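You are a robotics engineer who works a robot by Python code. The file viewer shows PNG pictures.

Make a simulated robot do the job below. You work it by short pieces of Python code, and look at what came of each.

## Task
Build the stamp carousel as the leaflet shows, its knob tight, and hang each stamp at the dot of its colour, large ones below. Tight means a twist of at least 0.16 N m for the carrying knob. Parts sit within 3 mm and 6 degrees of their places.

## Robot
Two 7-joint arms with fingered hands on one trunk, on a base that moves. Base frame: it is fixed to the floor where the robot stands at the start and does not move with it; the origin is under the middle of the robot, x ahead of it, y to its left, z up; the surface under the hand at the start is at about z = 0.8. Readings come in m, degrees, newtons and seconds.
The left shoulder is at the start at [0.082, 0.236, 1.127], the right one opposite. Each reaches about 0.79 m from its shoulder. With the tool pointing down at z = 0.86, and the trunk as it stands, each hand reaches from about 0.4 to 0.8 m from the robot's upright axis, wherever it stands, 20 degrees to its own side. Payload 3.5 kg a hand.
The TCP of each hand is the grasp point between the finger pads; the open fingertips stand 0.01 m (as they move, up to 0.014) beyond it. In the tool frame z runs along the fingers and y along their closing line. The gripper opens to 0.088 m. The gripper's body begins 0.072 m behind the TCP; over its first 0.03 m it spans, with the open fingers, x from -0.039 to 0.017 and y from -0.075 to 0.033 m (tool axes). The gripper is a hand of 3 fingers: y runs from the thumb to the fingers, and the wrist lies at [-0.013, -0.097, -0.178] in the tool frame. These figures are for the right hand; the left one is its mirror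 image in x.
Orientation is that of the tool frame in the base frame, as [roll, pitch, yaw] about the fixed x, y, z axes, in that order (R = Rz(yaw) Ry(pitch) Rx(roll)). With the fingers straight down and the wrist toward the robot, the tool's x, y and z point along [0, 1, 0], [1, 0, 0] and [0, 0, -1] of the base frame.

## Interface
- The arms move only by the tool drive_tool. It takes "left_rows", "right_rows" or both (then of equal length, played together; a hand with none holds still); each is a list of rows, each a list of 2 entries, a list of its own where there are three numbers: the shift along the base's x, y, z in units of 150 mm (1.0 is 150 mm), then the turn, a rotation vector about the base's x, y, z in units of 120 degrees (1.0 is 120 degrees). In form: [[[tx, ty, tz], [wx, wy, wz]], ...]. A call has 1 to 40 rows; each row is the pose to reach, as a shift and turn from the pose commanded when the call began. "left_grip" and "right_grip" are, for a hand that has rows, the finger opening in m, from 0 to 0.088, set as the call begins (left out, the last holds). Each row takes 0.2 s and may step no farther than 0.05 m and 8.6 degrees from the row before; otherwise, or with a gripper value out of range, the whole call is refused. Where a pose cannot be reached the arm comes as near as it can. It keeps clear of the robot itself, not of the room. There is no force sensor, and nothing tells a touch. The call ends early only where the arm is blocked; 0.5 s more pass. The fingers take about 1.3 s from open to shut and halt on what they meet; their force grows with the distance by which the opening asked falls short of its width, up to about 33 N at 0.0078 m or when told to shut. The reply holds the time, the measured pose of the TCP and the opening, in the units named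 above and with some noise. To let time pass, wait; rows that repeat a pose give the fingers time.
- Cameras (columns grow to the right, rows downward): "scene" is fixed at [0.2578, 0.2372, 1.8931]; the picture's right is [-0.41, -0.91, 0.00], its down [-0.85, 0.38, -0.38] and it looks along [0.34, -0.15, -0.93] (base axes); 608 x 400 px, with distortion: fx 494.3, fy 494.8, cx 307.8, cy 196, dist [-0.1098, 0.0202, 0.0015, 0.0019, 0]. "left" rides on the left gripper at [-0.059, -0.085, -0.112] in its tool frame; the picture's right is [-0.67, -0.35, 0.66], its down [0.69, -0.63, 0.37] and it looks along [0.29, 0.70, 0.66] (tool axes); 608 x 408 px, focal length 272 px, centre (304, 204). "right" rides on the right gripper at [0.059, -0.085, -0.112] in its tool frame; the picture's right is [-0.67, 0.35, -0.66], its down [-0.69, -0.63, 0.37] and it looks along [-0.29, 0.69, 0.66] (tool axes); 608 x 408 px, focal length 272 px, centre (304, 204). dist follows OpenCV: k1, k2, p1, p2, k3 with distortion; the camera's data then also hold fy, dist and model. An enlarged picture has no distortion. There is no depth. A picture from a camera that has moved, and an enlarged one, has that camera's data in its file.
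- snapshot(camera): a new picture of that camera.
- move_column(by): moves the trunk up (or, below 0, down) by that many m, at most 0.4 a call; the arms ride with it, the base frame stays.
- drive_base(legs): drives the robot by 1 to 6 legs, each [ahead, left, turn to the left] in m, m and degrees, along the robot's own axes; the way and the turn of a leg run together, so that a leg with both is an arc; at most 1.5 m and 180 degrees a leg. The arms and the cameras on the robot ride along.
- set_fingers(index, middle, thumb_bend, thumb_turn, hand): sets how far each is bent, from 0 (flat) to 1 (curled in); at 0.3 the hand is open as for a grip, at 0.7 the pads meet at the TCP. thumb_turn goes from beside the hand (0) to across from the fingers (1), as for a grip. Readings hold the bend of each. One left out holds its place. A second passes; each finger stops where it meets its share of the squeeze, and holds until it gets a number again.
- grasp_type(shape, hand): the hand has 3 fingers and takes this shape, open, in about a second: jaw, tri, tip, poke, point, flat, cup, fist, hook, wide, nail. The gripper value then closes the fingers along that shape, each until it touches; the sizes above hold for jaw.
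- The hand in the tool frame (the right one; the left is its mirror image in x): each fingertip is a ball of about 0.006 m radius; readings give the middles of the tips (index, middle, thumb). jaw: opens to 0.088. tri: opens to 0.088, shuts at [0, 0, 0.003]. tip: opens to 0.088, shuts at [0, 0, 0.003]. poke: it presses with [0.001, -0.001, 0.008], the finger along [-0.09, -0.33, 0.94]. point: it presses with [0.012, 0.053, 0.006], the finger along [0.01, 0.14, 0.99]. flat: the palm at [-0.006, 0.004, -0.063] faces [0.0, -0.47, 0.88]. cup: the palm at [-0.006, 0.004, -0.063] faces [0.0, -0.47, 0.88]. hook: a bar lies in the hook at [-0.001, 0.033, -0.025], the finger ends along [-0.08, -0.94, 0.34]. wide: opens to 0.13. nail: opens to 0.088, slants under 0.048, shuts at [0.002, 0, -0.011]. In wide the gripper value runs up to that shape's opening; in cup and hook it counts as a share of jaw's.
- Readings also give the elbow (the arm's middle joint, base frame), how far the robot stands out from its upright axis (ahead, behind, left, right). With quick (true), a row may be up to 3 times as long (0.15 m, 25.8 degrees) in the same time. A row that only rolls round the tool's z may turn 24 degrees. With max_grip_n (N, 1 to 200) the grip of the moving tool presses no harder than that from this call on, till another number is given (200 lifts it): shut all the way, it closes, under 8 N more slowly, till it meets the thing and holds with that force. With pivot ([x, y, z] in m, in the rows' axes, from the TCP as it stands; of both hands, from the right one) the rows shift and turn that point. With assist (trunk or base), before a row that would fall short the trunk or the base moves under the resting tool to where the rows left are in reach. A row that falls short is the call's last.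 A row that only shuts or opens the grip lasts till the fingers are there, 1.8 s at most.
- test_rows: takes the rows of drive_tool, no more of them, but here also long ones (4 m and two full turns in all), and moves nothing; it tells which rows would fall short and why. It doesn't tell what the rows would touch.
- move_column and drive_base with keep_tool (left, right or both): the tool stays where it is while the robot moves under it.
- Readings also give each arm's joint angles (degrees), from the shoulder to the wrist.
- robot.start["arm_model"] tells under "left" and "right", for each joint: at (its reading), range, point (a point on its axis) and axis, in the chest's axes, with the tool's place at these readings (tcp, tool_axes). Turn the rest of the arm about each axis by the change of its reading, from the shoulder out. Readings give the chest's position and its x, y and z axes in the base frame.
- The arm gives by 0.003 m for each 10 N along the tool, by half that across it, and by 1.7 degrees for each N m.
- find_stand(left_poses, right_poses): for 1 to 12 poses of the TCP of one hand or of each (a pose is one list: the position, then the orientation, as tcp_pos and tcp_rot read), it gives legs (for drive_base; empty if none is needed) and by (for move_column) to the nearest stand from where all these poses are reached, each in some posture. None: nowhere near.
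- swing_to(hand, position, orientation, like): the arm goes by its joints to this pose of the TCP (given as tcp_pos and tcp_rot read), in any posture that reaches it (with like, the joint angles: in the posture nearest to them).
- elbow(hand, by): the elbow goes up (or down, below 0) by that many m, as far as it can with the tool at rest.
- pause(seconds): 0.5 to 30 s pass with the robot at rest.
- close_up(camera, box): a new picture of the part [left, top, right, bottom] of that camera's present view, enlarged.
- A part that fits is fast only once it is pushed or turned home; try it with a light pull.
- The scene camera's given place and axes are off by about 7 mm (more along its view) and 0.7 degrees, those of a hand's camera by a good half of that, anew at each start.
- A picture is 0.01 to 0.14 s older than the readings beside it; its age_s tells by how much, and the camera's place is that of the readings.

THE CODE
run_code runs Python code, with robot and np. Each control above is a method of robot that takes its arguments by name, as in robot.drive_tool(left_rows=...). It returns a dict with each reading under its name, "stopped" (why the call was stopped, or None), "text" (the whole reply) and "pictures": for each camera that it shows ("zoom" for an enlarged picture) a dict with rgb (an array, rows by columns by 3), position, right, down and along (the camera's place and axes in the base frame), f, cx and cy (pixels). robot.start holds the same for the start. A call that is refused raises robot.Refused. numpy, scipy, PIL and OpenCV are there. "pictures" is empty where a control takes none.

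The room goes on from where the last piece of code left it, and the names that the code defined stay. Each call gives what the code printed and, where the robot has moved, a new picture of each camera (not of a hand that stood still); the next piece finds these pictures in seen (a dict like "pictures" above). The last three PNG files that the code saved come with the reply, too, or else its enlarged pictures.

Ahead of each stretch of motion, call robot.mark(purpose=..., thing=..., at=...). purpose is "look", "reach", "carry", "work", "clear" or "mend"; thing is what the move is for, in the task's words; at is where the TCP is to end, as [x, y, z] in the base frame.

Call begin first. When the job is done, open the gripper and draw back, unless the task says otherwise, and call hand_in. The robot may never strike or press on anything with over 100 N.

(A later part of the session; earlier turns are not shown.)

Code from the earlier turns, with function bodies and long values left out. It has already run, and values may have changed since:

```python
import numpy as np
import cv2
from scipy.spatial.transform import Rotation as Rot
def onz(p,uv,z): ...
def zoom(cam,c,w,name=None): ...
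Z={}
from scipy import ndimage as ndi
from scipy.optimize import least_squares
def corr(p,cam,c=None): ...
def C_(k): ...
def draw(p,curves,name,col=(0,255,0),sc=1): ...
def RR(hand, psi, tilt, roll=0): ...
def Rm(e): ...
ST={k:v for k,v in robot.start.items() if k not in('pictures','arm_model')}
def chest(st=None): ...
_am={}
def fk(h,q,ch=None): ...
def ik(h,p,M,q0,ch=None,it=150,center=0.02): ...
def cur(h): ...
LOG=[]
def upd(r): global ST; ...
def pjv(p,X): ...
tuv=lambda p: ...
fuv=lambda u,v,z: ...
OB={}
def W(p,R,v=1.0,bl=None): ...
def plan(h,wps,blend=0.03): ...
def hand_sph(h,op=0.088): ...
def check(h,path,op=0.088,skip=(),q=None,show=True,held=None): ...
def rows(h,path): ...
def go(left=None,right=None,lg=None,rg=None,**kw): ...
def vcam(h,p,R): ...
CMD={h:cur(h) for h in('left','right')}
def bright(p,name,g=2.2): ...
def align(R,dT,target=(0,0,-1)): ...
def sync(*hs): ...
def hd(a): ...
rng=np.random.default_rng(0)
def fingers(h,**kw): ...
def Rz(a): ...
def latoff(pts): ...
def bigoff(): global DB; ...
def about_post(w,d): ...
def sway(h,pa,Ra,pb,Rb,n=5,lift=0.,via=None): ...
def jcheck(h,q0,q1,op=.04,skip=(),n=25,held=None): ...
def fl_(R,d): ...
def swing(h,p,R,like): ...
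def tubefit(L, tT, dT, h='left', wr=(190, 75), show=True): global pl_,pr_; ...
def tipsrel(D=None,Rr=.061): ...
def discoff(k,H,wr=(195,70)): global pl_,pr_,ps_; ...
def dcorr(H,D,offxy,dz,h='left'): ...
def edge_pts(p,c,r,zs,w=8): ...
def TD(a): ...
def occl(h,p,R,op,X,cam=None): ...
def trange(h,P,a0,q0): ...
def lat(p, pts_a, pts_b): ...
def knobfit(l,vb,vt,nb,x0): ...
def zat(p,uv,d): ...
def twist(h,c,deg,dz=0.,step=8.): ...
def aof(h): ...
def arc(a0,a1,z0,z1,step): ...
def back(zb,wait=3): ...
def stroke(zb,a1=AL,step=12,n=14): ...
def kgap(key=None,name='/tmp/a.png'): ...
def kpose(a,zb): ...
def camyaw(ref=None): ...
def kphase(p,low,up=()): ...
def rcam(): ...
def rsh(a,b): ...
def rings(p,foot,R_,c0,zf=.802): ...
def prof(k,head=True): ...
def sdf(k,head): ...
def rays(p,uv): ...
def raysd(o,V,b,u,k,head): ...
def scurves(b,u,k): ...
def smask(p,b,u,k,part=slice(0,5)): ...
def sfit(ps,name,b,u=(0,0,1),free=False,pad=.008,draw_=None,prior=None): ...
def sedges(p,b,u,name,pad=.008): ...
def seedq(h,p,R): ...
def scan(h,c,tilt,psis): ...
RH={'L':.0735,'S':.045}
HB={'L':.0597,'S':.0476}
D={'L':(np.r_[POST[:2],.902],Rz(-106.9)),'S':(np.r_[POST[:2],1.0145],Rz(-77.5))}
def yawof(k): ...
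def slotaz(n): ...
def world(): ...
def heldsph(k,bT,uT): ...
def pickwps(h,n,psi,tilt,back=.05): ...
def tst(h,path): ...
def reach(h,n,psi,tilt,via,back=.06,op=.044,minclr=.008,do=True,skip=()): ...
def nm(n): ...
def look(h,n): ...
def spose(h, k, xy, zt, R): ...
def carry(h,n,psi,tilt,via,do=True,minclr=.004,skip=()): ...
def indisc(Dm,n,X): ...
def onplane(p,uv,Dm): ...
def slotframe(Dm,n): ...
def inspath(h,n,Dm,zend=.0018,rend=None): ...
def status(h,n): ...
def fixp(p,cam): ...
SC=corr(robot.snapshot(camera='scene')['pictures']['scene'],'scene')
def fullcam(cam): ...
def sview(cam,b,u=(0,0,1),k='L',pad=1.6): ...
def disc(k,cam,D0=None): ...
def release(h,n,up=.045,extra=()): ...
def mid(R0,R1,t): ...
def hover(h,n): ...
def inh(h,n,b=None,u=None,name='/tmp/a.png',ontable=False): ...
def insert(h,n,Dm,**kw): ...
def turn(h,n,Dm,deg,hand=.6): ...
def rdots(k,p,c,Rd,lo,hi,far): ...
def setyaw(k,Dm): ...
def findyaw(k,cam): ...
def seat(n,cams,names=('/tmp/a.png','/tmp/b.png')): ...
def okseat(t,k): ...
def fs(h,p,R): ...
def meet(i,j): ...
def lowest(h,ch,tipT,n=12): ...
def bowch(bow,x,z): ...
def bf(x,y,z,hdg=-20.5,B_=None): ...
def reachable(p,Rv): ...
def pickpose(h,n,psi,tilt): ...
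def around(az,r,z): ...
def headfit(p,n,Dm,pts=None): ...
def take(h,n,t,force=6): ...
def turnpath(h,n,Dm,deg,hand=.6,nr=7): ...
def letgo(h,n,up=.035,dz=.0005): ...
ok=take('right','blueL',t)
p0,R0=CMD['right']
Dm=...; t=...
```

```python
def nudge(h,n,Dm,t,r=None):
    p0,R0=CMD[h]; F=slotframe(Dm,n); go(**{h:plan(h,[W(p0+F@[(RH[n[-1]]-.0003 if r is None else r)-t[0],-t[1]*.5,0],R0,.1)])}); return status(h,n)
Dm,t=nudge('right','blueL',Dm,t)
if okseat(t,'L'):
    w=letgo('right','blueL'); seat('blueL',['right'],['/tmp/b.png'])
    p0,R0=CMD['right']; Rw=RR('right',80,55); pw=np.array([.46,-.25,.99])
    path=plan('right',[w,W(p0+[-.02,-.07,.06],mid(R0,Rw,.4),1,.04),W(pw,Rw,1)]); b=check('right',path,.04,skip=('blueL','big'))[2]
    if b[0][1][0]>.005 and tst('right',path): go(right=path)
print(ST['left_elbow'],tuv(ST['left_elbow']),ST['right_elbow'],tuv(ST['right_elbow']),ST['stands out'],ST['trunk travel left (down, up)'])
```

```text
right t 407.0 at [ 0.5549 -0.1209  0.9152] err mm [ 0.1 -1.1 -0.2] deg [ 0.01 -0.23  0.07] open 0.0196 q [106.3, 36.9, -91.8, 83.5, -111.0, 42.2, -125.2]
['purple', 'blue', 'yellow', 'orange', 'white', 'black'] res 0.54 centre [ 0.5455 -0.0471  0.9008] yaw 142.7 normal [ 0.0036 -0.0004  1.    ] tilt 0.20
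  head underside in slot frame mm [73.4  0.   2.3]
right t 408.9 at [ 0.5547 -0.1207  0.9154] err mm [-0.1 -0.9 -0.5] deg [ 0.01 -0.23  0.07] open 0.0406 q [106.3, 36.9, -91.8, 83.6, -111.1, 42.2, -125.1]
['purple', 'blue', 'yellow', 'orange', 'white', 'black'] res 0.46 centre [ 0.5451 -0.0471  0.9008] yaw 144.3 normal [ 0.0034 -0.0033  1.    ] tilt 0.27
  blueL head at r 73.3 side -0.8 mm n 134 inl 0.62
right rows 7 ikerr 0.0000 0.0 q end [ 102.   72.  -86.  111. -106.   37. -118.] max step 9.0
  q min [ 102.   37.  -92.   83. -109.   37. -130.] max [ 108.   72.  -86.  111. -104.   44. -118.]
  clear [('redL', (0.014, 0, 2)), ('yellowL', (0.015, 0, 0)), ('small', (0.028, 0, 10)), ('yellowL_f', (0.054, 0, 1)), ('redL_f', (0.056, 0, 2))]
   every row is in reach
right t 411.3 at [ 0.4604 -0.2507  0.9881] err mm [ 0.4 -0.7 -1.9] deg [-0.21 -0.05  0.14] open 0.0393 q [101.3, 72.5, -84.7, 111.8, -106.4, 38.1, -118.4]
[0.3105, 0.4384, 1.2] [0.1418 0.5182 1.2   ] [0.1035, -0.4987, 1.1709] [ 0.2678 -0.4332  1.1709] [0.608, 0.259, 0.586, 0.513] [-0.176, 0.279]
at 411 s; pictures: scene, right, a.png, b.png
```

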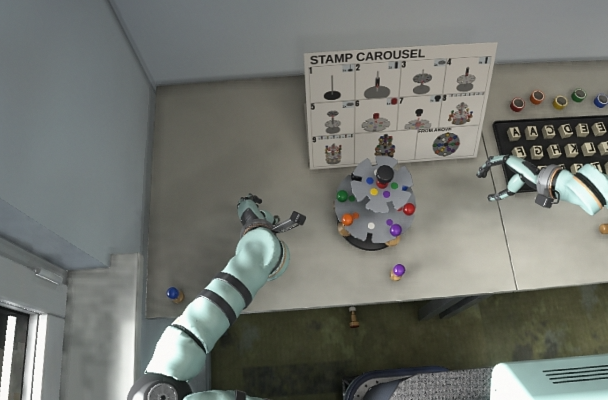

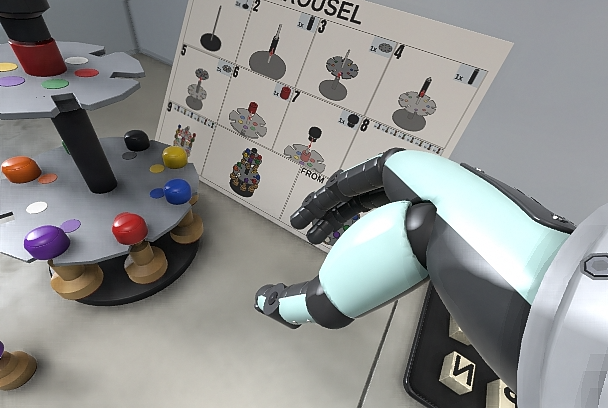

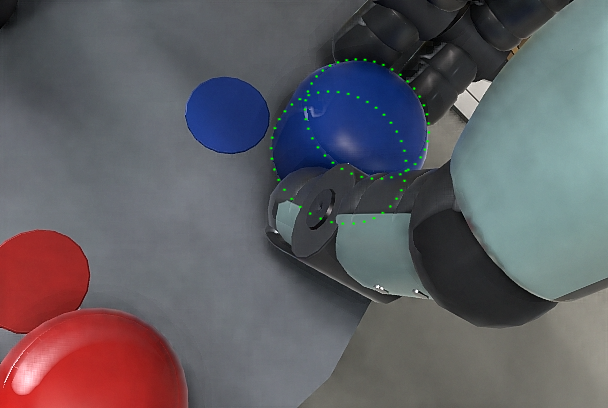

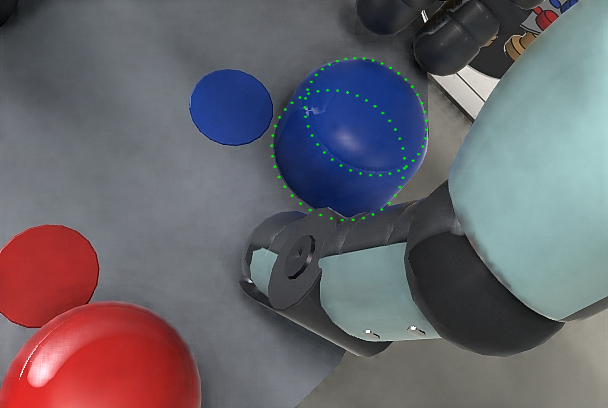

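```python
D['L']=(D['L'][0],Rz(144.3)); world()
d=[d for d in LOG if abs(d['t']-191.4)<.05][0]; v=corr(vcam('left',np.array(d['left_tcp_pos']),Rm(d['left_tcp_rot'])),'left')
for nme,uv,z in(('bin bottom',(280,348),0),('bin rim',(245,348),.28),('bin rim edge',(245,378),.28),('cabinet foot',(183,366),0),('cabinet foot2',(183,407),0)): print(nme,np.round(tuv(onz(v,uv,z)),2))
for nme,uv in(('leg1',(421,318)),('leg2',(441,317)),('leg left',(225,334))): print(nme,np.round(tuv(onz(SC,uv,0)),3))
Z['s_floor']=zoom('scene',(354,318),60); p=C_('s_floor')
def lying(x): # x: foot xy, azimuth; rests on foot and head
    e=np.radians(-6.5); u=hd(x[2])*np.cos(e)+[0,0,np.sin(e)]; return np.r_[x[:2],.0197],u
pts=[(286,82),(262,89),(254,105),(256,132),(312,87),(319,105),(321,126),(272,172),(275,222),(319,168),(325,222),(258,250),(261,276),(352,240),(355,266)]
o,V=rays(p,pts); s=least_squares(lambda x:raysd(o,V,*lying(x),'L',True)*1000,[.39,0,-20],x_scale=[.001,.001,1]); print(s.x,tuv(np.r_[s.x[:2],0]),np.round(s.fun,1))
s2=least_squares(lambda x:raysd(o,V,lying(x)[0]+[0,0,x[3]],lying(x)[1],'L',True)*1000,np.r_[s.x,0],x_scale=[.001,.001,1,.01]); print(s2.x)
LY=s.x; q=dict(p); q['rgb']=(255*np.clip(p['rgb']/255*2,0,1)).astype(np.uint8); draw(q,scurves(*lying(LY),'L'),'/tmp/a.png')
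```

```text
bin bottom [-0.52  0.46  0.  ]
bin rim [-0.47  0.44  0.28]
bin rim edge [-0.49  0.33  0.28]
cabinet foot [-1.49  0.66  0.  ]
cabinet foot2 [-1.46  0.41  0.  ]
leg1 [ 0.382 -0.125  0.   ]
leg2 [ 0.379 -0.203  0.   ]
leg left [0.378 0.624 0.   ]
[  0.3906  -0.0004 -19.0331] [0.3672 0.1332 0.    ] [-0.7 -0.1  0.8  0.1  0.3  0.9 -0.1  0.1  0.9  0.5 -0.1 -0.3 -0.2  0.2 -0.1]
[  0.3888   0.002  -19.1125   0.0169]
at 411 s; pictures: a.png
```

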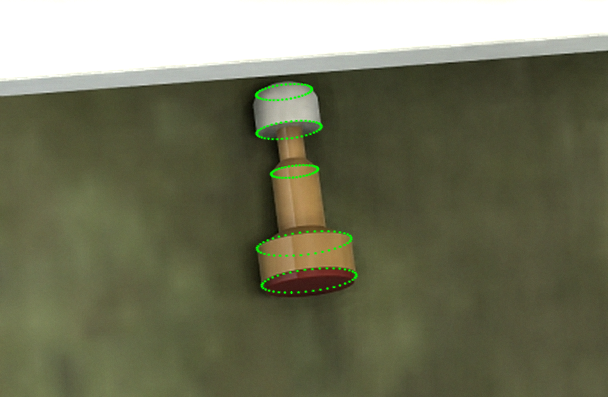

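```python
print([d['stands out'] for d in LOG if abs(d['t']-3.7)<.05])
def chest_at(ub,vb,H,tr=.2):
    # tr: how far the trunk is down from its start height
    bow=np.interp(tr,[0,.019,.12,.2],[10,11.6,21.3,30]); x=np.interp(tr,[0,.019,.12,.2],[.025,.0304,.083,.143]); z=np.interp(tr,[0,.019,.12,.2],[1.1207,1.1015,.9853,.881])
    Rr=Rz(H-20); return fuv(ub,vb,0)+Rr@[x,0,z],Rr@Rot.from_euler('y',bow,degrees=True).as_matrix()
WO={'left':np.array([.013,-.097,-.178]),'right':np.array([-.013,-.097,-.178])}
def RH_(T,a,lean,side=0):
    # left hand with the line from wrist to the tool point T hanging down, its lower end leaning by `lean` toward azimuth a, fingers on that side
    d=T-WO['left']; R=align(TD(a),d/np.linalg.norm(d)); return Rot.from_rotvec(hd(a-90)*np.radians(lean)).as_matrix()@Rot.from_rotvec(hd(a)*np.radians(side)).as_matrix()@R
def under(h,q,p,R,ch,op=.06):
    c,r=hand_sph(h,op); _,_,P,A=fk(h,q,ch); wr=p+R@WO[h]
    C=np.r_[p+c@R.T,[P[3]+(wr-P[3])*t for t in np.linspace(0,.9,7)],[P[1]+(P[3]-P[1])*t for t in np.linspace(0,1,9)]]; r=np.r_[r,[.05]*7,[.058]*9]
    U=np.array([tuv(x) for x in C]); dz=np.maximum(np.maximum(U[:,2]-.80,.70-U[:,2]),0); d=np.hypot(np.maximum(.327-U[:,0],0),dz)-r
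    return round(d.min(),3),int(d.argmin()),round((.61-U[:,1]-r).min(),3)
Tf=np.array([0.002,.089,-.018]); ch=chest_at(-.055,.135,-50); print('shoulder',tuv(ch[0]+ch[1]@_am['left']['pt'][1]))
for z in(.06,.045,.038,.032,.028):
  for lean in(0,8,16):
    R=RH_(Tf,-20,lean); p=fuv(.383,.133,z)-R@Tf; out=[]
    for q0 in([32,8,-88,30,-130,30,-87],[32,8,-40,30,-60,30,-120],[32,8,-40,30,60,-30,60],[32,8,0,30,0,-30,0],[32,8,0,30,0,30,0]):
        q,e,ea,P=ik('left',p,R,q0,ch,it=200,center=.005)
        if e<.001 and not any(np.abs(q-o).max()<20 for o in out): out.append(q)
    print(z,lean,[(list(np.round(q).astype(int)),under('left',q,p,R,ch)) for q in out[:3]].__repr__().replace('np.int64','').replace('np.float64','').replace('(','').replace(')',''))
```

```text
[[0.533, 0.253, 0.588, 0.448]]
shoulder [0.2528 0.1341 0.8662]
0.06 0 [[38, 33, -87, 40, -96, 20, -125], -0.049, 30, 0.374, [25, 25, -39, 39, 65, -38, 58], -0.024, 30, 0.342, [22, 5, 24, 39, 29, -53, 34], 0.017, 29, 0.372]
0.06 8 [[36, 31, -87, 43, -141, 19, -80], -0.046, 30, 0.369, [22, 24, -42, 43, 43, -32, 77], -0.016, 30, 0.333, [18, 3, 19, 42, 20, -43, 40], 0.026, 27, 0.363]
0.06 16 [[19, 19, -34, 41, 16, -30, 92], 0.003, 30, 0.335, [17, 1, 17, 41, 5, -31, 49], 0.03, 27, 0.364, [21, -6, 40, 41, 0, -30, 30], 0.032, 26, 0.39]
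0.045 0 [[36, 24, -75, 24, -86, 24, -150], -0.029, 30, 0.391, [30, 20, -36, 23, 73, -34, 42], -0.017, 30, 0.382, [29, 8, 29, 23, 26, -43, 26], 0.0, 29, 0.397]
0.045 8 [[38, 25, -95, 30, -116, 12, -94], -0.031, 30, 0.393, [27, 20, -42, 30, 50, -26, 66], -0.01, 30, 0.366, [24, 5, 22, 29, 19, -35, 35], 0.015, 29, 0.384]
0.045 16 [[37, 20, -98, 27, -163, 16, -47], -0.017, 30, 0.398, [25, 15, -38, 27, 17, -21, 90], 0.003, 29, 0.372, [24, 3, 20, 27, 1, -22, 47], 0.021, 29, 0.388]
0.038 0 []
0.038 8 [[37, 19, -87, 19, -93, 13, -127], -0.014, 30, 0.403, [31, 16, -42, 18, 61, -21, 52], -0.006, 30, 0.396, [30, 6, 26, 18, 17, -27, 29], 0.003, 29, 0.403]
0.038 16 []
0.032 0 []
0.032 8 []
0.032 16 []
0.028 0 []
0.028 8 []
0.028 16 []
at 411 s; pictures: none, as the robot has not moved
```

```python
def drive(legs,**kw):
    r=upd(robot.drive_base(legs=[list(map(float,l)) for l in legs],**kw)); sync(); x,y,h_=ST['robot x, y, heading']; print(r['t'],'base u,v',np.round(tuv([x,y,0])[:2],4),'H %.1f'%(h_+20),ST['stands out']); return r
def column(by,**kw):
    r=upd(robot.move_column(by=float(by),**kw)); sync(); c=chest(); print(r['t'],ST['trunk travel left (down, up)'],'chest',np.round(tuv(c[0]),4),'shoulder',np.round(tuv(c[0]+c[1]@_am['left']['pt'][1]),4),ST['stands out']); return r
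def rf(x,y,z):
    bx,by,h_=ST['robot x, y, heading']; return np.array([bx,by,z])+Rz(h_)@[x,y,0]
robot.mark(purpose='mend',thing='large white stamp',at=[.39,0.0,.08])
r=drive([[-.30,-.09,0]])
R=RH_(Tf,10,12); p=rf(.27,.34,.37)-R@Tf
q1,e,ea,P=ik('left',p,R,[20,8,10,60,15,-45,40],it=200,center=.005); print(np.round(q1),e,tuv(P[3]))
q0=np.array(ST['left_joint angles']); p0=cur('left')[0]
for t_ in np.linspace(0,1,9):
    q=q0*(1-t_)+q1*t_; x,Rr,P,A=fk('left',q); print(np.round(tuv(x),2),np.round(tuv(P[3]),2),under('left',q,x,Rr,chest()),round(np.linalg.norm(np.cross(x-p0,p-p0))/np.linalg.norm(p-p0),2))
```

```text
413.9 base u,v [-0.3297 -0.0794] H -0.7 [0.607, 0.252, 0.586, 0.513]
[ -5.   9.  -0.  72.  26. -67.  45.] 3.83056747208019e-09 [-0.3188  0.2108  0.7947]
[0.21 0.29 0.95] [-0.16  0.43  1.2 ] (np.float64(0.169), 1, np.float64(0.122)) 0.0
[0.23 0.18 0.93] [-0.1   0.41  1.19] (np.float64(0.124), 1, np.float64(0.14)) 0.11
[0.24 0.07 0.92] [-0.05  0.39  1.14] (np.float64(0.102), 0, np.float64(0.16)) 0.22
[0.27 0.01 0.92] [-0.03  0.37  1.06] (np.float64(0.095), 3, np.float64(0.18)) 0.29
[0.31 0.01 0.91] [-0.04  0.35  0.98] (np.float64(0.072), 3, np.float64(0.201)) 0.29
[0.33 0.09 0.83] [-0.08  0.33  0.9 ] (np.float64(0.007), 3, np.float64(0.226)) 0.26
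[0.28 0.18 0.68] [-0.14  0.3   0.84] (np.float64(0.015), 1, np.float64(0.257)) 0.22
[0.11 0.24 0.51] [-0.23  0.26  0.8 ] (np.float64(0.201), 11, np.float64(0.295)) 0.15
[-0.12  0.21  0.41] [-0.32  0.21  0.79] (np.float64(0.388), 15, np.float64(0.33)) 0.0
at 414 s; pictures: scene, right, left
```

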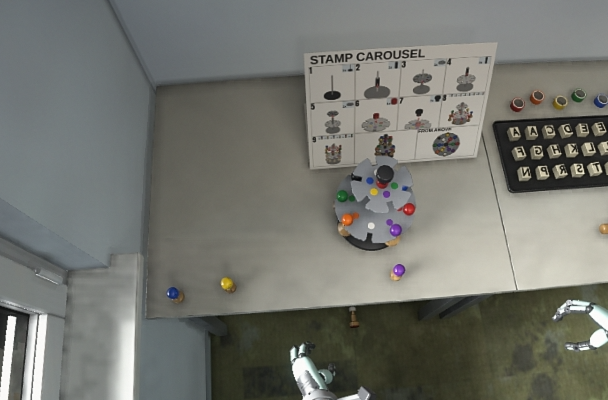

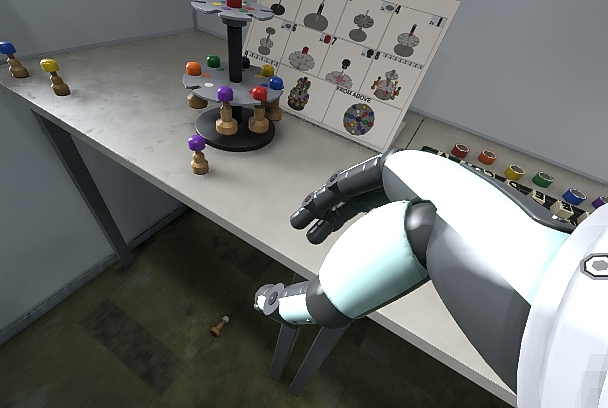

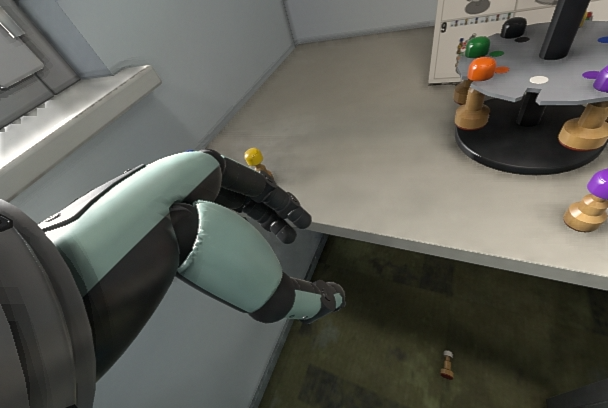

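```python
def selfd(h,q,p,R):
    c,r=hand_sph(h,.06); _,_,P,A=fk(h,q); wr=p+R@WO[h]; C=np.r_[p+c@R.T,[P[3]+(wr-P[3])*t for t in(0,.3,.6)]]; r=np.r_[r,[.05]*3]
    bx,by,h_=ST['robot x, y, heading']; L=(C-[bx,by,0])@Rz(h_)
    return float((np.hypot(np.maximum(np.abs(L[:,0]-.02)-.16,0),np.maximum(np.abs(L[:,1])-.17,0))-r).min())
def segcost(qa,qb,n=9):
    pa=fk('left',qa)[0]; pb=fk('left',qb)[0]; cl=9; dev=0; sd=9; zl=9
    for t_ in np.linspace(0,1,n):
        q=qa*(1-t_)+qb*t_; x,Rr,P,A=fk('left',q); u_=under('left',q,x,Rr,chest()); cl=min(cl,u_[0],u_[2]); sd=min(sd,selfd('left',q,x,Rr))
        s_=np.clip((x-pa)@(pb-pa)/((pb-pa)@(pb-pa)),0,1); dev=max(dev,np.linalg.norm(x-pa-s_*(pb-pa))); zl=min(zl,x[2]-min(pa[2],pb[2]))
    return cl,dev,sd,zl
best=[]
for i in range(260):
    qm=(q0+q1)/2+rng.normal(0,1,7)*[22,18,22,15,25,20,25]; qm=np.clip(qm,*(_am['left']['rng'].T+[[8],[-8]]))
    a,b=segcost(q0,qm,6),segcost(qm,q1,6); sc=min(min(a[0],b[0])-.08,.16-max(a[1],b[1]),min(a[2],b[2])-.02,min(a[3],b[3])+.04)
    best.append((sc,qm,a,b))
best.sort(key=lambda a:-a[0])
for sc,qm,a,b in best[:4]: print(round(sc,3),np.round(qm),np.round(tuv(fk('left',qm)[0]),2),np.round(a,2),np.round(b,2))
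QM=best[0][1]
```

```text
0.04 [ 28.  71. -74. 102. -41.   9.   7.] [0.02 0.19 0.59] [0.12 0.05 0.13 0.  ] [0.12 0.12 0.06 0.  ]
0.032 [ 37.  33. -64.  88.  -1.  -1.  40.] [ 0.11 -0.11  0.65] [0.11 0.05 0.09 0.  ] [0.15 0.12 0.06 0.  ]
0.031 [ 34.  55. -93.  92. -48. -13.  -4.] [-0.02  0.13  0.51] [0.12 0.06 0.05 0.  ] [0.18 0.11 0.05 0.  ]
0.028 [ -2.  68. -50.  84. -50.  -5. -41.] [-0.03  0.4   0.53] [0.11 0.13 0.24 0.  ] [0.11 0.05 0.06 0.  ]
at 414 s; pictures: none, as the robot has not moved
```

```python
QM=np.array([28,68,-72,101,-41,-16,7.]); a,b=segcost(q0,QM),segcost(QM,q1); print(np.round(a,2),np.round(b,2))
if min(a[0],b[0])>.09 and min(a[2],b[2])>.03:
    pm,Rm_=fk('left',QM)[:2]; swing('left',pm,Rm_,QM)
    qn=np.array(ST['left_joint angles']); b=segcost(qn,q1); print(np.round(b,2))
    if b[0]>.08 and b[2]>.03: swing('left',p,R,q1)
```

```text
[0.12 0.09 0.17 0.  ] [0.13 0.08 0.06 0.  ]
left t 416.6 at [0.1638 0.1676 0.6055] err [ 0.  -0.  -1.9] 0.26 [27.5, 68.5, -71.8, 102.0, -41.2, -16.4, 7.1]
[0.13 0.08 0.06 0.  ]
left t 418.6 at [-0.0451  0.2435  0.4103] err [-0.9 -0.1  0.8] 0.18 [-5.6, 8.9, -0.3, 72.7, 26.2, -67.1, 45.2]
at 419 s; pictures: scene, left
```

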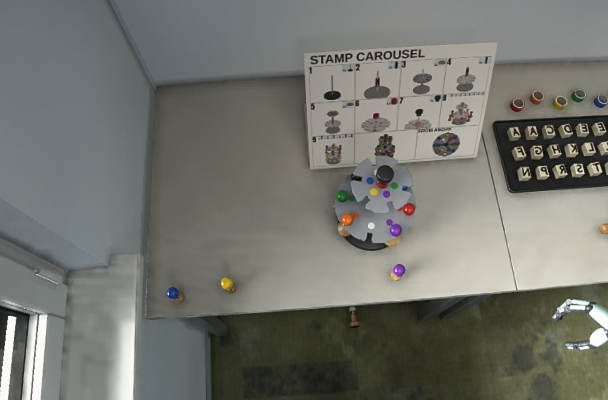

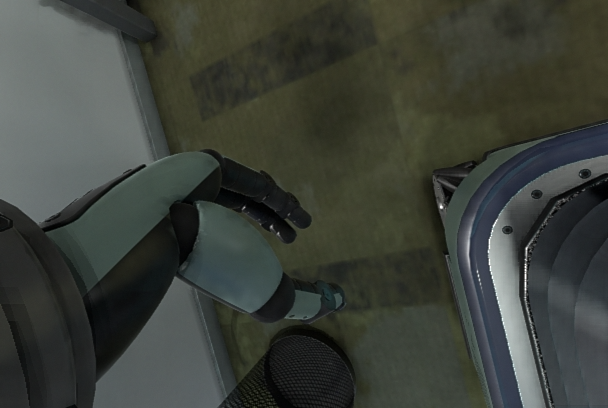

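```python
v=fullcam('left')
for nme,uv,z in(('bin bottom',(318,378),0),('bin bottom edge',(356,385),0),('bin bottom edge',(305,331),0),('wheel',(436,180),.08)): print(nme,np.round(tuv(onz(v,uv,z)),2))
r=column(ST['trunk travel left (down, up)'][0],keep_tool='right'); print(r['text'][:200])
print(ST['left_tcp_pos'],ST['left_joint angles'],ST['right_tcp_pos'],ST['right_joint angles'],ST['chest axes'])
r=upd(robot.grasp_type(shape='flat',hand='left')); print(ST['left_fingertips'],ST['left_bend'],ST['trunk travel left (down, up)'])
```

```text
bin bottom [-0.51  0.45  0.  ]
bin bottom edge [-0.53  0.36  0.  ]
bin bottom edge [-0.4   0.45  0.  ]
wheel [-0.13  0.11  0.08]
421.9 [0.0, 0.454] chest [-0.2032 -0.0789  0.8846] shoulder [-0.1456  0.1557  0.8688] [0.607, 0.252, 0.359, 0.513]
t: 421.9
left_tcp_pos: [-0.046, 0.2418, 0.2361]
left_tcp_rot: [-142.6, -2.9, 99.3]
left_opening: 0.0377
left_shape: jaw
left_bend: [0.52, 0.52, 0.53, 1.0]
left_fingertips: [[-0.005, 0.0257, 0.0031], [
[-0.046, 0.2418, 0.2361] [-5.9, 3.2, 7.8, 94.8, 26.3, -71.2, 40.3] [0.1443, -0.2298, 0.9899] [142.4, 83.7, -67.6, 113.0, -93.6, 76.1, -129.9] [[0.8026, -0.3009, -0.5151], [0.3512, 0.9363, 0.0002], [0.4822, -0.1811, 0.8571]]
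[[-0.0087, 0.0761, -0.0156], [0.0092, 0.0843, -0.0108], [-0.0385, 0.0435, -0.0372]] [0.06, 0.05, 0.72, 0.24] [0.0, 0.454]
at 423 s; pictures: scene, left
```

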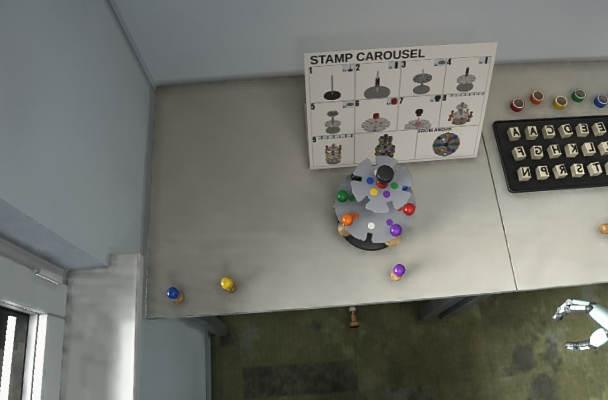

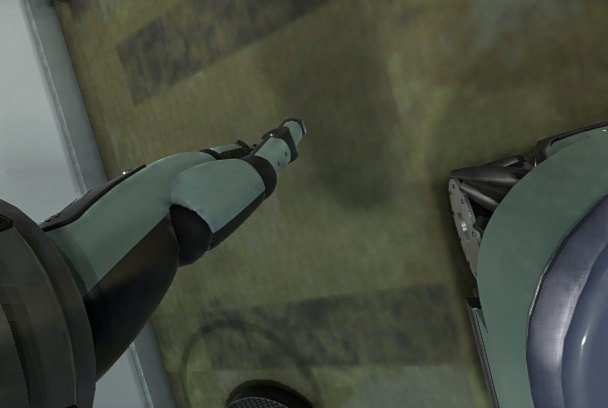

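```python
def shoulder(): c=chest(); return c[0]+c[1]@_am['left']['pt'][1]
Tm=np.array(ST['left_fingertips'][1]); sh=shoulder(); az=ST['robot x, y, heading'][2]+50
qn=np.array(ST['left_joint angles']); p0,R0=CMD['left']
def tiptest(T,off,z,lean,side=0):
    R=RH_(T,az,lean,side); tip=np.r_[sh[:2],z]+hd(az)*off; path=[(tip+[0,0,.06]-R@T,R),(tip+[0,0,.02]-R@T,R),(tip-R@T,R)]
    q=qn
    for p_,R_ in path: q,e,ea,P=ik('left',p_,R_,q,it=100,center=.002)
    print(off,z,lean,'model q',np.round(q),'e %.4f'%e,'|',robot.test_rows(left_rows=rows('left',path))['text'].split('\n')[0][:120])
for z in(.046,.042,.039,.036,.033): tiptest(Tm,.122,z,8.5)
tiptest(Tm,.122,.040,4); tiptest(Tm,.122,.040,13); tiptest(Tm,.05,.040,8.5)
Tp=np.array([0,.0125,.003])
for z in(.074,.071,.068,.065): tiptest(Tp,.088,z,6)
tiptest(Tp,.088,.070,14)
```

```text
0.122 0.046 8.5 model q [ 23.   7.   9.  30.  23. -29.  41.] e 0.0000 | every row is in reach
0.122 0.042 8.5 model q [ 26.   8.   8.  25.  24. -26.  39.] e 0.0000 | every row is in reach
0.122 0.039 8.5 model q [ 28.   8.   8.  20.  26. -23.  36.] e 0.0000 | every row is in reach
0.122 0.036 8.5 model q [ 32.   9.   8.  11.  31. -18.  29.] e 0.0012 | every row is in reach
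0.122 0.033 8.5 model q [ 32.   9.   6.  11.  32. -18.  30.] e 0.0040 | left hand would fall short: row 3 (row 3: the arm is stretched; short by 0.004 m and 0.0 degrees; no clear posture reach
0.122 0.04 4 model q [ 30.   9.  11.  19.  35. -30.  30.] e 0.0000 | every row is in reach
0.122 0.04 13 model q [ 27.   6.   8.  20.  12. -17.  47.] e 0.0000 | every row is in reach
0.05 0.04 8.5 model q [ 19.   2.   4.  31.  10. -24.  53.] e 0.0000 | left hand would fall short: row 2, 3 (row 2: the arm would meet the robot's body; short by 0.013 m and 0.0 degrees; no c
0.088 0.074 6 model q [ 24.   3.  18.  27. -23. -17.  68.] e 0.0000 | every row is in reach
0.088 0.071 6 model q [ 26.   4.  20.  23. -28. -15.  71.] e 0.0000 | every row is in reach
0.088 0.068 6 model q [ 30.   5.  23.  15. -44. -11.  83.] e 0.0001 | every row is in reach
0.088 0.065 6 model q [ 32.   5.  31.  11. -60.  -8.  91.] e 0.0027 | every row is in reach
0.088 0.07 14 model q [ 30.   3.  19.  12. -98. -16. 144.] e 0.0001 | every row is in reach
at 423 s; pictures: scene
```

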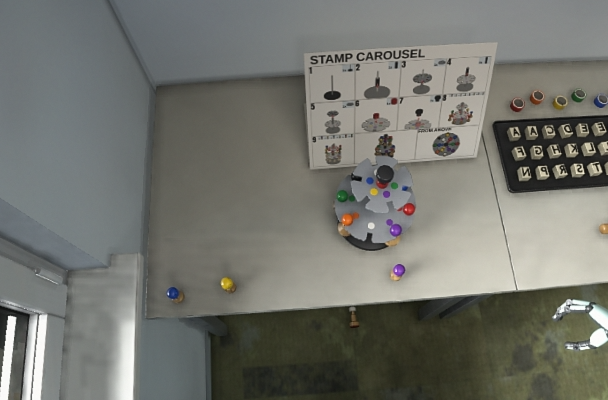

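```python
hd0=ST['robot x, y, heading'][2]
for d_ in(60,70,80,90):
    az=hd0+d_; print('dir',d_)
    for off in(.122,.075,.06,.045): tiptest(Tm,off,.040,8.5)
    tiptest(Tp,.08,.068,6)
```

```text
dir 60
0.122 0.04 8.5 model q [ 26.   8.  12.  22.  28. -24.  41.] e 0.0000 | every row is in reach
0.075 0.04 8.5 model q [ 21.   3.   8.  30.  17. -24.  54.] e 0.0000 | every row is in reach
0.06 0.04 8.5 model q [ 19.   2.   8.  31.  13. -24.  57.] e 0.0000 | left hand would fall short: row 2, 3 (row 2: the arm would meet the robot's body; short by 0.007 m and 0.0 degrees; no c
0.045 0.04 8.5 model q [ 19.   1.   7.  31.  10. -23.  60.] e 0.0000 | left hand would fall short: row 2, 3 (row 2: the arm would meet the robot's body; short by 0.016 m and 0.0 degrees; no c
0.08 0.068 6 model q [ 27.   3.  26.  19. -38. -13.  85.] e 0.0000 | every row is in reach
dir 70
0.122 0.04 8.5 model q [ 24.   7.  16.  23.  29. -24.  45.] e 0.0000 | every row is in reach
0.075 0.04 8.5 model q [ 20.   3.  12.  30.  18. -24.  59.] e 0.0000 | every row is in reach
0.06 0.04 8.5 model q [ 19.   1.  11.  31.  14. -24.  63.] e 0.0000 | left hand would fall short: row 3 (row 3: the arm would meet the robot's body; short by 0.017 m and 0.0 degrees; another
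0.045 0.04 8.5 model q [ 19.  -0.  10.  31.  10. -23.  66.] e 0.0000 | left hand would fall short: row 2, 3 (row 2: the arm would meet the robot's body; short by 0.012 m and 0.0 degrees; no c
0.08 0.068 6 model q [ 26.   3.  28.  19. -36. -14.  90.] e 0.0000 | every row is in reach
dir 80
0.122 0.04 8.5 model q [ 23.   7.  19.  23.  31. -23.  50.] e 0.0000 | every row is in reach
0.075 0.04 8.5 model q [ 19.   2.  15.  30.  19. -23.  65.] e 0.0000 | every row is in reach
0.06 0.04 8.5 model q [ 19.   0.  14.  31.  14. -23.  69.] e 0.0000 | every row is in reach
0.045 0.04 8.5 model q [ 19.  -1.  14.  31.  10. -23.  72.] e 0.0000 | left hand would fall short: row 2, 3 (row 2: the arm would meet the robot's body; short by 0.005 m and 0.0 degrees; no c
0.08 0.068 6 model q [ 25.   3.  31.  20. -33. -16.  95.] e 0.0000 | every row is in reach
dir 90
0.122 0.04 8.5 model q [ 21.   6.  22.  24.  33. -22.  54.] e 0.0000 | every row is in reach
0.075 0.04 8.5 model q [ 19.   1.  18.  30.  19. -23.  70.] e 0.0000 | every row is in reach
0.06 0.04 8.5 model q [ 19.  -1.  18.  31.  15. -23.  74.] e 0.0000 | every row is in reach
0.045 0.04 8.5 model q [ 19.  -2.  17.  31.  11. -22.  78.] e 0.0000 | every row is in reach
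0.08 0.068 6 model q [ 24.   2.  34.  21. -30. -17. 100.] e 0.0000 | every row is in reach
at 423 s; pictures: scene
```

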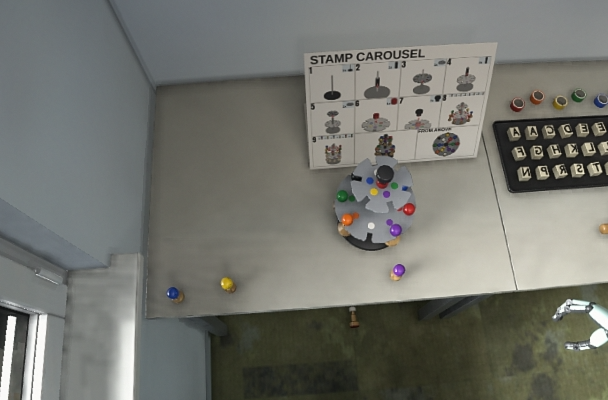

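```python
az=hd0+78; R=RH_(Tm,az,8.5); tip=np.r_[sh[:2],.15]+hd(az)*.10
path=plan('left',[W(tip-R@Tm,R,1)]); Q,e,b=check('left',path,.088,show=False); print(np.round(Q[-1]),tuv(fk('left',Q[-1])[2][3]))
if tst('left',path):
    go(left=path); fingers('left',index=0.0,middle=0.0,thumb_bend=.35,thumb_turn=1.0)
    r=drive([[.20,.12,0],[0,0,-77.3]])
    print(tuv(shoulder()),tuv(ST['left_elbow']),tuv(ST['left_tcp_pos']),ST['trunk travel left (down, up)'])
```

```text
[ -3.  -7.  19.  83.  24. -60.  69.] [-0.3118  0.1347  0.6011]
   every row is in reach
left t 425.7 at [-0.0579  0.2158  0.1926] err mm [ 2.4  1.8 -1.7] deg [ 0.25 -0.2   0.15] open 0.0 q [-5.0, 11.5, -4.0, 83.5, 27.5, -56.2, 92.9]
426.9 [0.0, 0.0, 0.7, 0.03] [[-0.0098, 0.0796, -0.0187], [0.0085, 0.0891, -0.0161], [-0.0508, 0.0382, -0.0397]] 0.0468
432.5 base u,v [-0.1291  0.0387] H -77.9 [0.608, 0.253, 0.352, 0.513]
[ 0.1387 -0.0915  0.8675] [0.1637 0.0946 0.6129] [ 0.1694 -0.1022  0.1927] [0.0, 0.455]
at 433 s; pictures: scene, right, left
```

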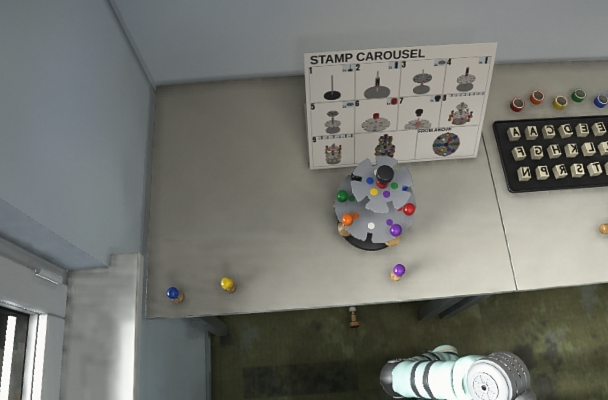

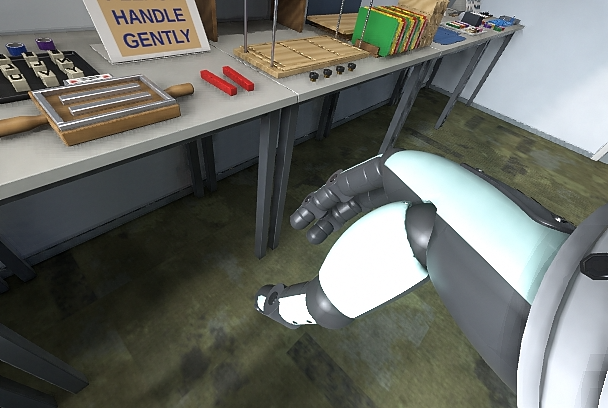

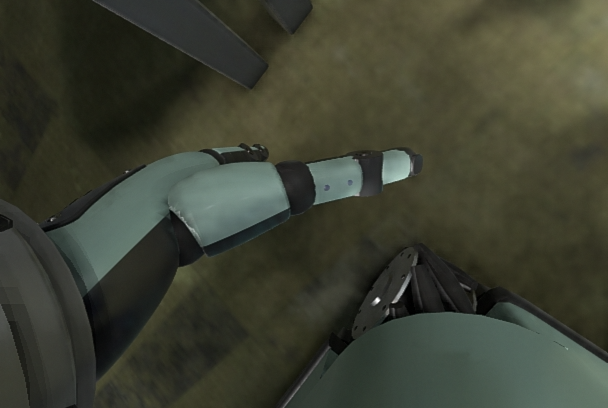

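```python
print(ST['left_bend'],ST['left_fingertips'],ST['left_shape'],ST['left_joint angles'])
print([ (d['t'],d['left_bend']) for d in LOG[-4:]])
p=zoom('scene',(455,360),180); bright(p,'/tmp/a.png',1.0); p=corr(p,'scene'); Z['s_sh']=p
qq=np.array(ST['left_joint angles']); _,_,P,A=fk('left',qq); print(pjv(p,P[:5]),np.round([tuv(x) for x in P],3))
```

```text
[0.0, 0.0, 0.33, 0.31] [[-0.0096, 0.0787, -0.0184], [0.0085, 0.0891, -0.0161], [-0.067, -0.0149, -0.02]] fingers [-5.1, 11.5, -4.0, 83.5, 27.4, -56.2, 92.9]
[(422.8, [0.06, 0.05, 0.72, 0.24]), (425.7, [0.0, 0.0, 0.7, 0.0]), (426.9, [0.0, 0.0, 0.7, 0.03]), (432.5, [0.0, 0.0, 0.33, 0.31])]
[[488.1393 443.6691]
 [439.8722 331.0657]
 [318.3838 328.0544]
 [113.4157 315.292 ]
 [149.2259 294.9353]] [[ 0.072 -0.082  0.865]
 [ 0.138 -0.066  0.866]
 [ 0.144 -0.011  0.795]
 [ 0.163  0.094  0.611]
 [ 0.177  0.048  0.527]
 [ 0.204 -0.092  0.395]
 [ 0.202 -0.091  0.34 ]]
at 433 s; pictures: a.png
```

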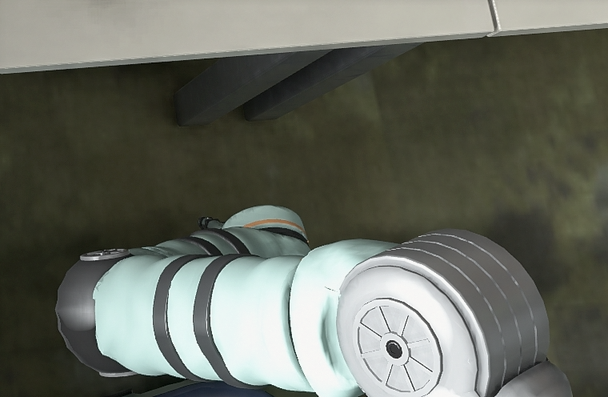

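```python
def slide(du,dv):
    h_=ST['robot x, y, heading'][2]; d=Rz(-h_)@fuv(du,dv,0); return drive([[d[0],d[1],0]])
go(left=[CMD['left']],max_grip_n=200); print(ST['left_bend'],ST['left_shape'])
s_=tuv(shoulder()); slide(.238-s_[0],.133-s_[1])
print(tuv(shoulder()),tuv(ST['left_elbow']),tuv(ST['left_tcp_pos']),ST['trunk travel left (down, up)'],ST['left_bend'],ST['left_fingertips'])
p=zoom('scene',(360,325),130); bright(p,'/tmp/a.png',1.0); Z['s_sh']=p
```

```text
left t 433.2 at [ 0.1242 -0.1541  0.1927] err mm [ 0.  -0.1  0. ] deg [0. 0. 0.] open 0.1151 q [-5.1, 11.5, -4.0, 83.5, 27.4, -56.2, 92.9]
[0.0, 0.0, 0.33, 0.49] fingers
435.4 base u,v [-0.0298  0.2589] H -77.9 [0.607, 0.252, 0.352, 0.513]
[0.2358 0.1318 0.8676] [0.2621 0.3175 0.6072] [0.2675 0.1205 0.1929] [0.0, 0.454] [0.0, 0.0, 0.32, 1.0] [[-0.0108, 0.0791, -0.019], [0.0085, 0.0891, -0.0161], [-0.0003, -0.0449, 0.0033]]
at 435 s; pictures: scene, right, left, a.png
```

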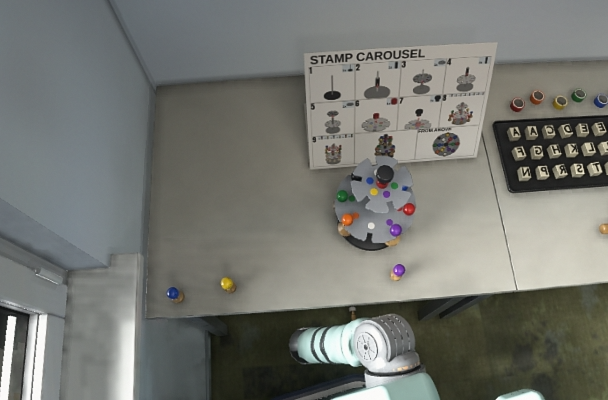

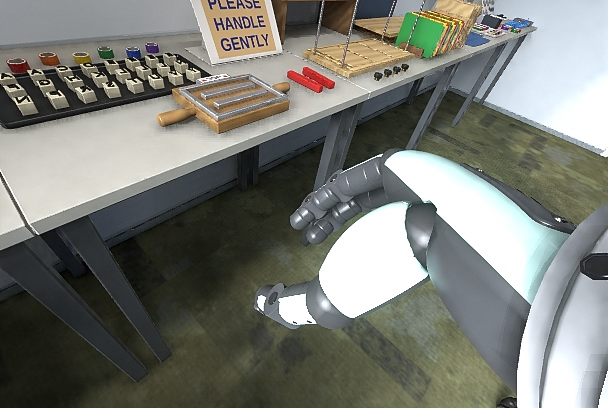

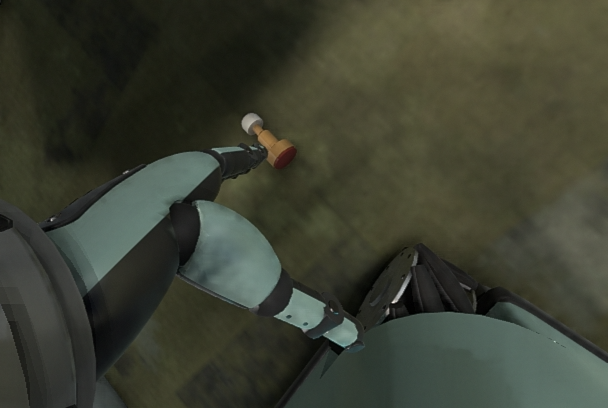

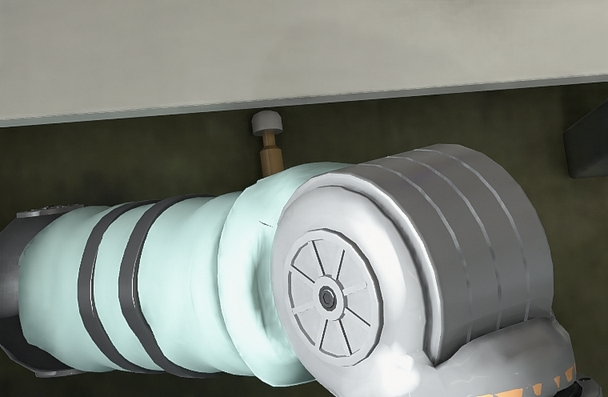

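```python
def lyfit(key,x0,name='/tmp/a.png',pad=.012,fixz=False):
    b,u=lying(x0); b=b+[0,0,x0[3] if len(x0)>3 else 0]; p=sview('left',b,u,'L',1.5); Z[key]=p; x=np.r_[x0[:3],x0[3] if len(x0)>3 else 0]
    for it,fs in enumerate((2,.6,.3)):
        b,u=lying(x); b=b+[0,0,x[3]]; e=wedges(p,b,u,pad if it==0 else .004); o,V=rays(p,e)
        s=least_squares(lambda y:np.r_[raysd(o,V,lying(y)[0]+[0,0,y[3]],lying(y)[1],'L',True)*1000,np.full(30,y[3]*1000*(3 if fixz else .001))],x,x_scale=[.001,.001,1,.001],loss='cauchy',f_scale=fs); x=s.x
    b,u=lying(x); b=b+[0,0,x[3]]; q=dict(p); q['rgb']=(255*np.clip(p['rgb']/255*1.8,0,1)).astype(np.uint8)
    for a in e: cv2.circle(q['rgb'],(int(a[0]),int(a[1])),1,(255,0,255),-1)
    xx,R=cur('left'); draw(q,scurves(b,u,'L')+[(xx+R@np.array(t_))[None] for t_ in ST['left_fingertips'][:2]],name); print('foot',np.round(tuv(b),4),'az %.1f dz %.4f'%(x[2],x[3]),'inl %.2f'%np.mean(np.abs(s.fun[:len(e)])<.4),len(e)); return x,(p,e)
def wedges(p,b,u,pad):
    # outline of the white stamp against the dark green carpet
    im=cv2.GaussianBlur(p['rgb'],(3,3),0).astype(float); r_,g_,b_=im[...,0],im[...,1],im[...,2]; px=p['f']/np.linalg.norm(b+u*.03-p['position']); near=ndi.distance_transform_edt(smask(p,b,u,'L')==0)<pad*px
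    wood=(r_>g_*1.22)&(r_>45); white=(b_>.8*g_)&(im.mean(2)>75)&(r_>.93*g_)
    m=ndi.binary_fill_holes(ndi.binary_opening((wood|white)&near,iterations=2)); lab,n=ndi.label(m); sz=np.bincount(lab.ravel()); m=(sz[lab]>(px*.006)**2)&m
    g=ndi.gaussian_filter(m.astype(float),1.5); gy,gx=np.gradient(g); pts=[]
    for c in cv2.findContours(m.astype(np.uint8),cv2.RETR_EXTERNAL,cv2.CHAIN_APPROX_NONE)[0]:
        for x,y in c[::max(1,int(px*.0008)),0]:
            n_=-np.array([gx[y,x],gy[y,x]]); n_/=np.linalg.norm(n_)+1e-9; xo,yo=np.round([x,y]+5*n_).astype(int)
            if 3<xo<m.shape[1]-3 and 3<yo<m.shape[0]-3 and near[yo,xo] and b_[yo,xo]<.72*g_[yo,xo] and r_[yo,xo]>.85*g_[yo,xo]: pts.append([x+.5+.5*n_[0],y+.5+.5*n_[1]])
    return np.array(pts).reshape(-1,2)
x1,ob1=lyfit('fl1',LY)
slide(.015,0)
Tm=np.array(ST['left_fingertips'][1]); az=-19; RF=RH_(Tm,az,9.5); c0=lying(LY)[0]+lying(LY)[1]*.014
tip=np.r_[c0[:2],.064]; path=plan('left',[W(tip+[0,0,.03]-RF@Tm,RF,.7,.02),W(tip-RF@Tm,RF,.4)]); Q,e,b=check('left',path,show=False); print(np.round(Q[-1]),e)
if tst('left',path):
    go(left=path); print(ST['trunk travel left (down, up)'],tuv(shoulder()))
    x2,ob2=lyfit('fl2',x1[:3],'/tmp/b.png'); p=zoom('scene',(360,315),100); bright(p,'/tmp/c.png',1.0)
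```

```text
foot [0.364  0.1329 0.0245] az -19.5 dz 0.0048 inl 0.67 214
436.5 base u,v [-0.0148  0.2635] H -78.0 [0.608, 0.252, 0.353, 0.513]
[ 13.  14.  -8.  45.  34. -32.  79.] 6.663137817531872e-07
   every row is in reach
left t 437.9 at [0.3273 0.0135 0.1084] err mm [1.2 1.1 0.4] deg [-0.12  0.28  0.1 ] open 0.1125 q [11.4, 14.1, -6.8, 47.0, 34.3, -33.0, 78.4]
[0.0, 0.455] [0.2504 0.1317 0.8681]
foot [0.3621 0.1325 0.0247] az -19.6 dz 0.0050 inl 0.59 194
at 438 s; pictures: scene, right, left, a.png, b.png, c.png
```

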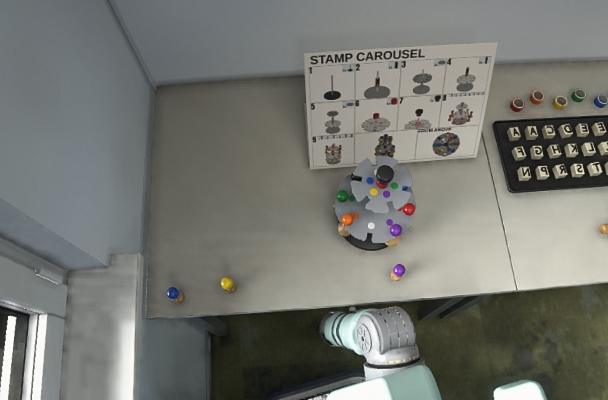

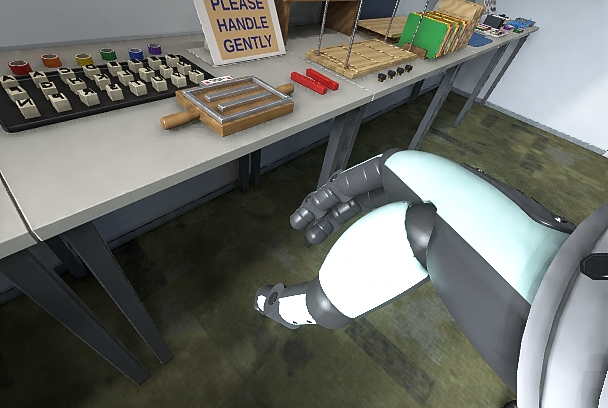

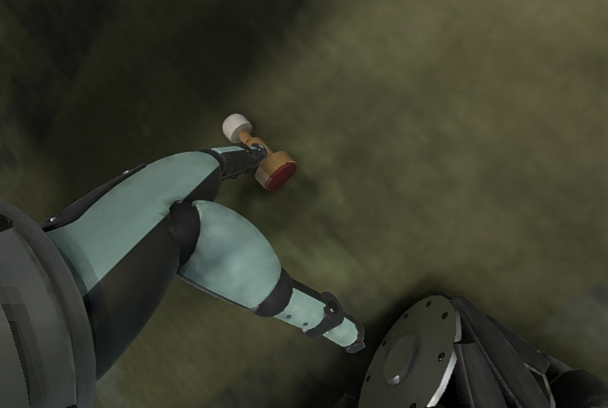

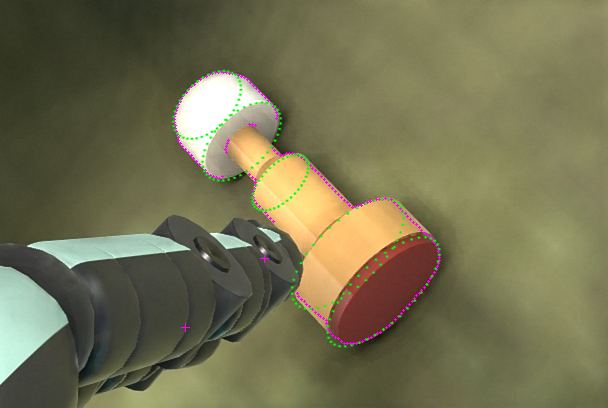

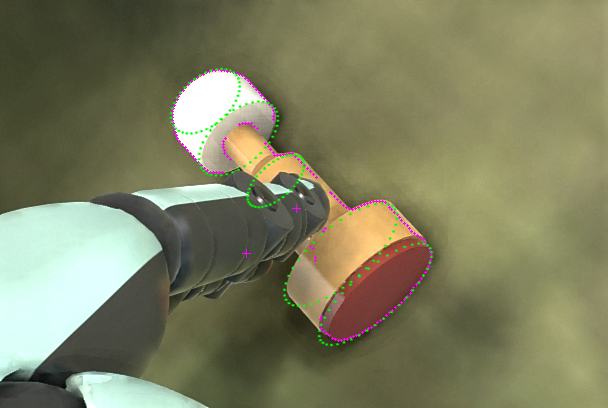

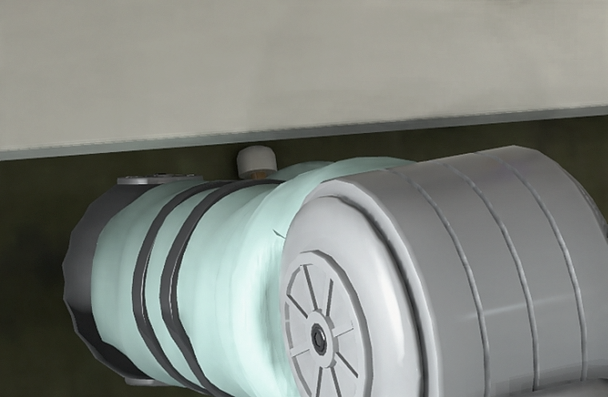

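```python
def tipnow(i=1): x,R=cur('left'); return x+R@np.array(ST['left_fingertips'][i])
x3,_=lyfit('fl2b',x2[:3],'/tmp/b.png',fixz=True); xe=x2*.3+x3*.7; print(xe)
b,u=lying(xe); c0=b+u*.010+hd(az)*.002; print('aim',tuv(c0),'tip now',tuv(tipnow()))
fingers('left',thumb_bend=.66)
p0,R0=CMD['left']; err=p0+R0@Tm-tipnow()
tip=np.r_[c0[:2],.048]; path=plan('left',[W(tip+err*[.5,.5,0]-RF@Tm,RF,.2)])
if tst('left',path):
    go(left=path); print(ST['trunk travel left (down, up)'],'tip',tuv(tipnow()))
    x4,_=lyfit('fl3',xe[:3],'/tmp/a.png'); x5,_=lyfit('fl3b',xe[:3],'/tmp/b.png',fixz=True); bright(Z['fl3'],'/tmp/b.png',1.8)
```

```text
foot [0.3646 0.1338 0.0197] az -19.5 dz 0.0000 inl 0.53 255
[  0.3876   0.0009 -19.5158   0.0015]
aim [0.3758 0.1336 0.0186] tip now [0.3816 0.1349 0.064 ]
438.9 [0.0, 0.0, 0.33, 1.0] [[-0.0102, 0.0805, -0.0203], [0.0085, 0.0891, -0.0161], [0.0019, -0.0186, 0.0047]] 0.0885
   every row is in reach
left t 439.9 at [0.3206 0.0142 0.0925] err mm [-0.1  0.4  0.5] deg [-0.12  0.28  0.2 ] open 0.0894 q [16.3, 13.1, -8.3, 36.8, 36.2, -26.8, 74.0]
[0.0, 0.455] tip [0.3751 0.1334 0.0481]
foot [0.3646 0.1333 0.0191] az -19.4 dz -0.0006 inl 0.74 185
foot [0.3642 0.1331 0.0197] az -19.4 dz 0.0000 inl 0.63 222
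at 440 s; pictures: scene, left, a.png, b.png
```

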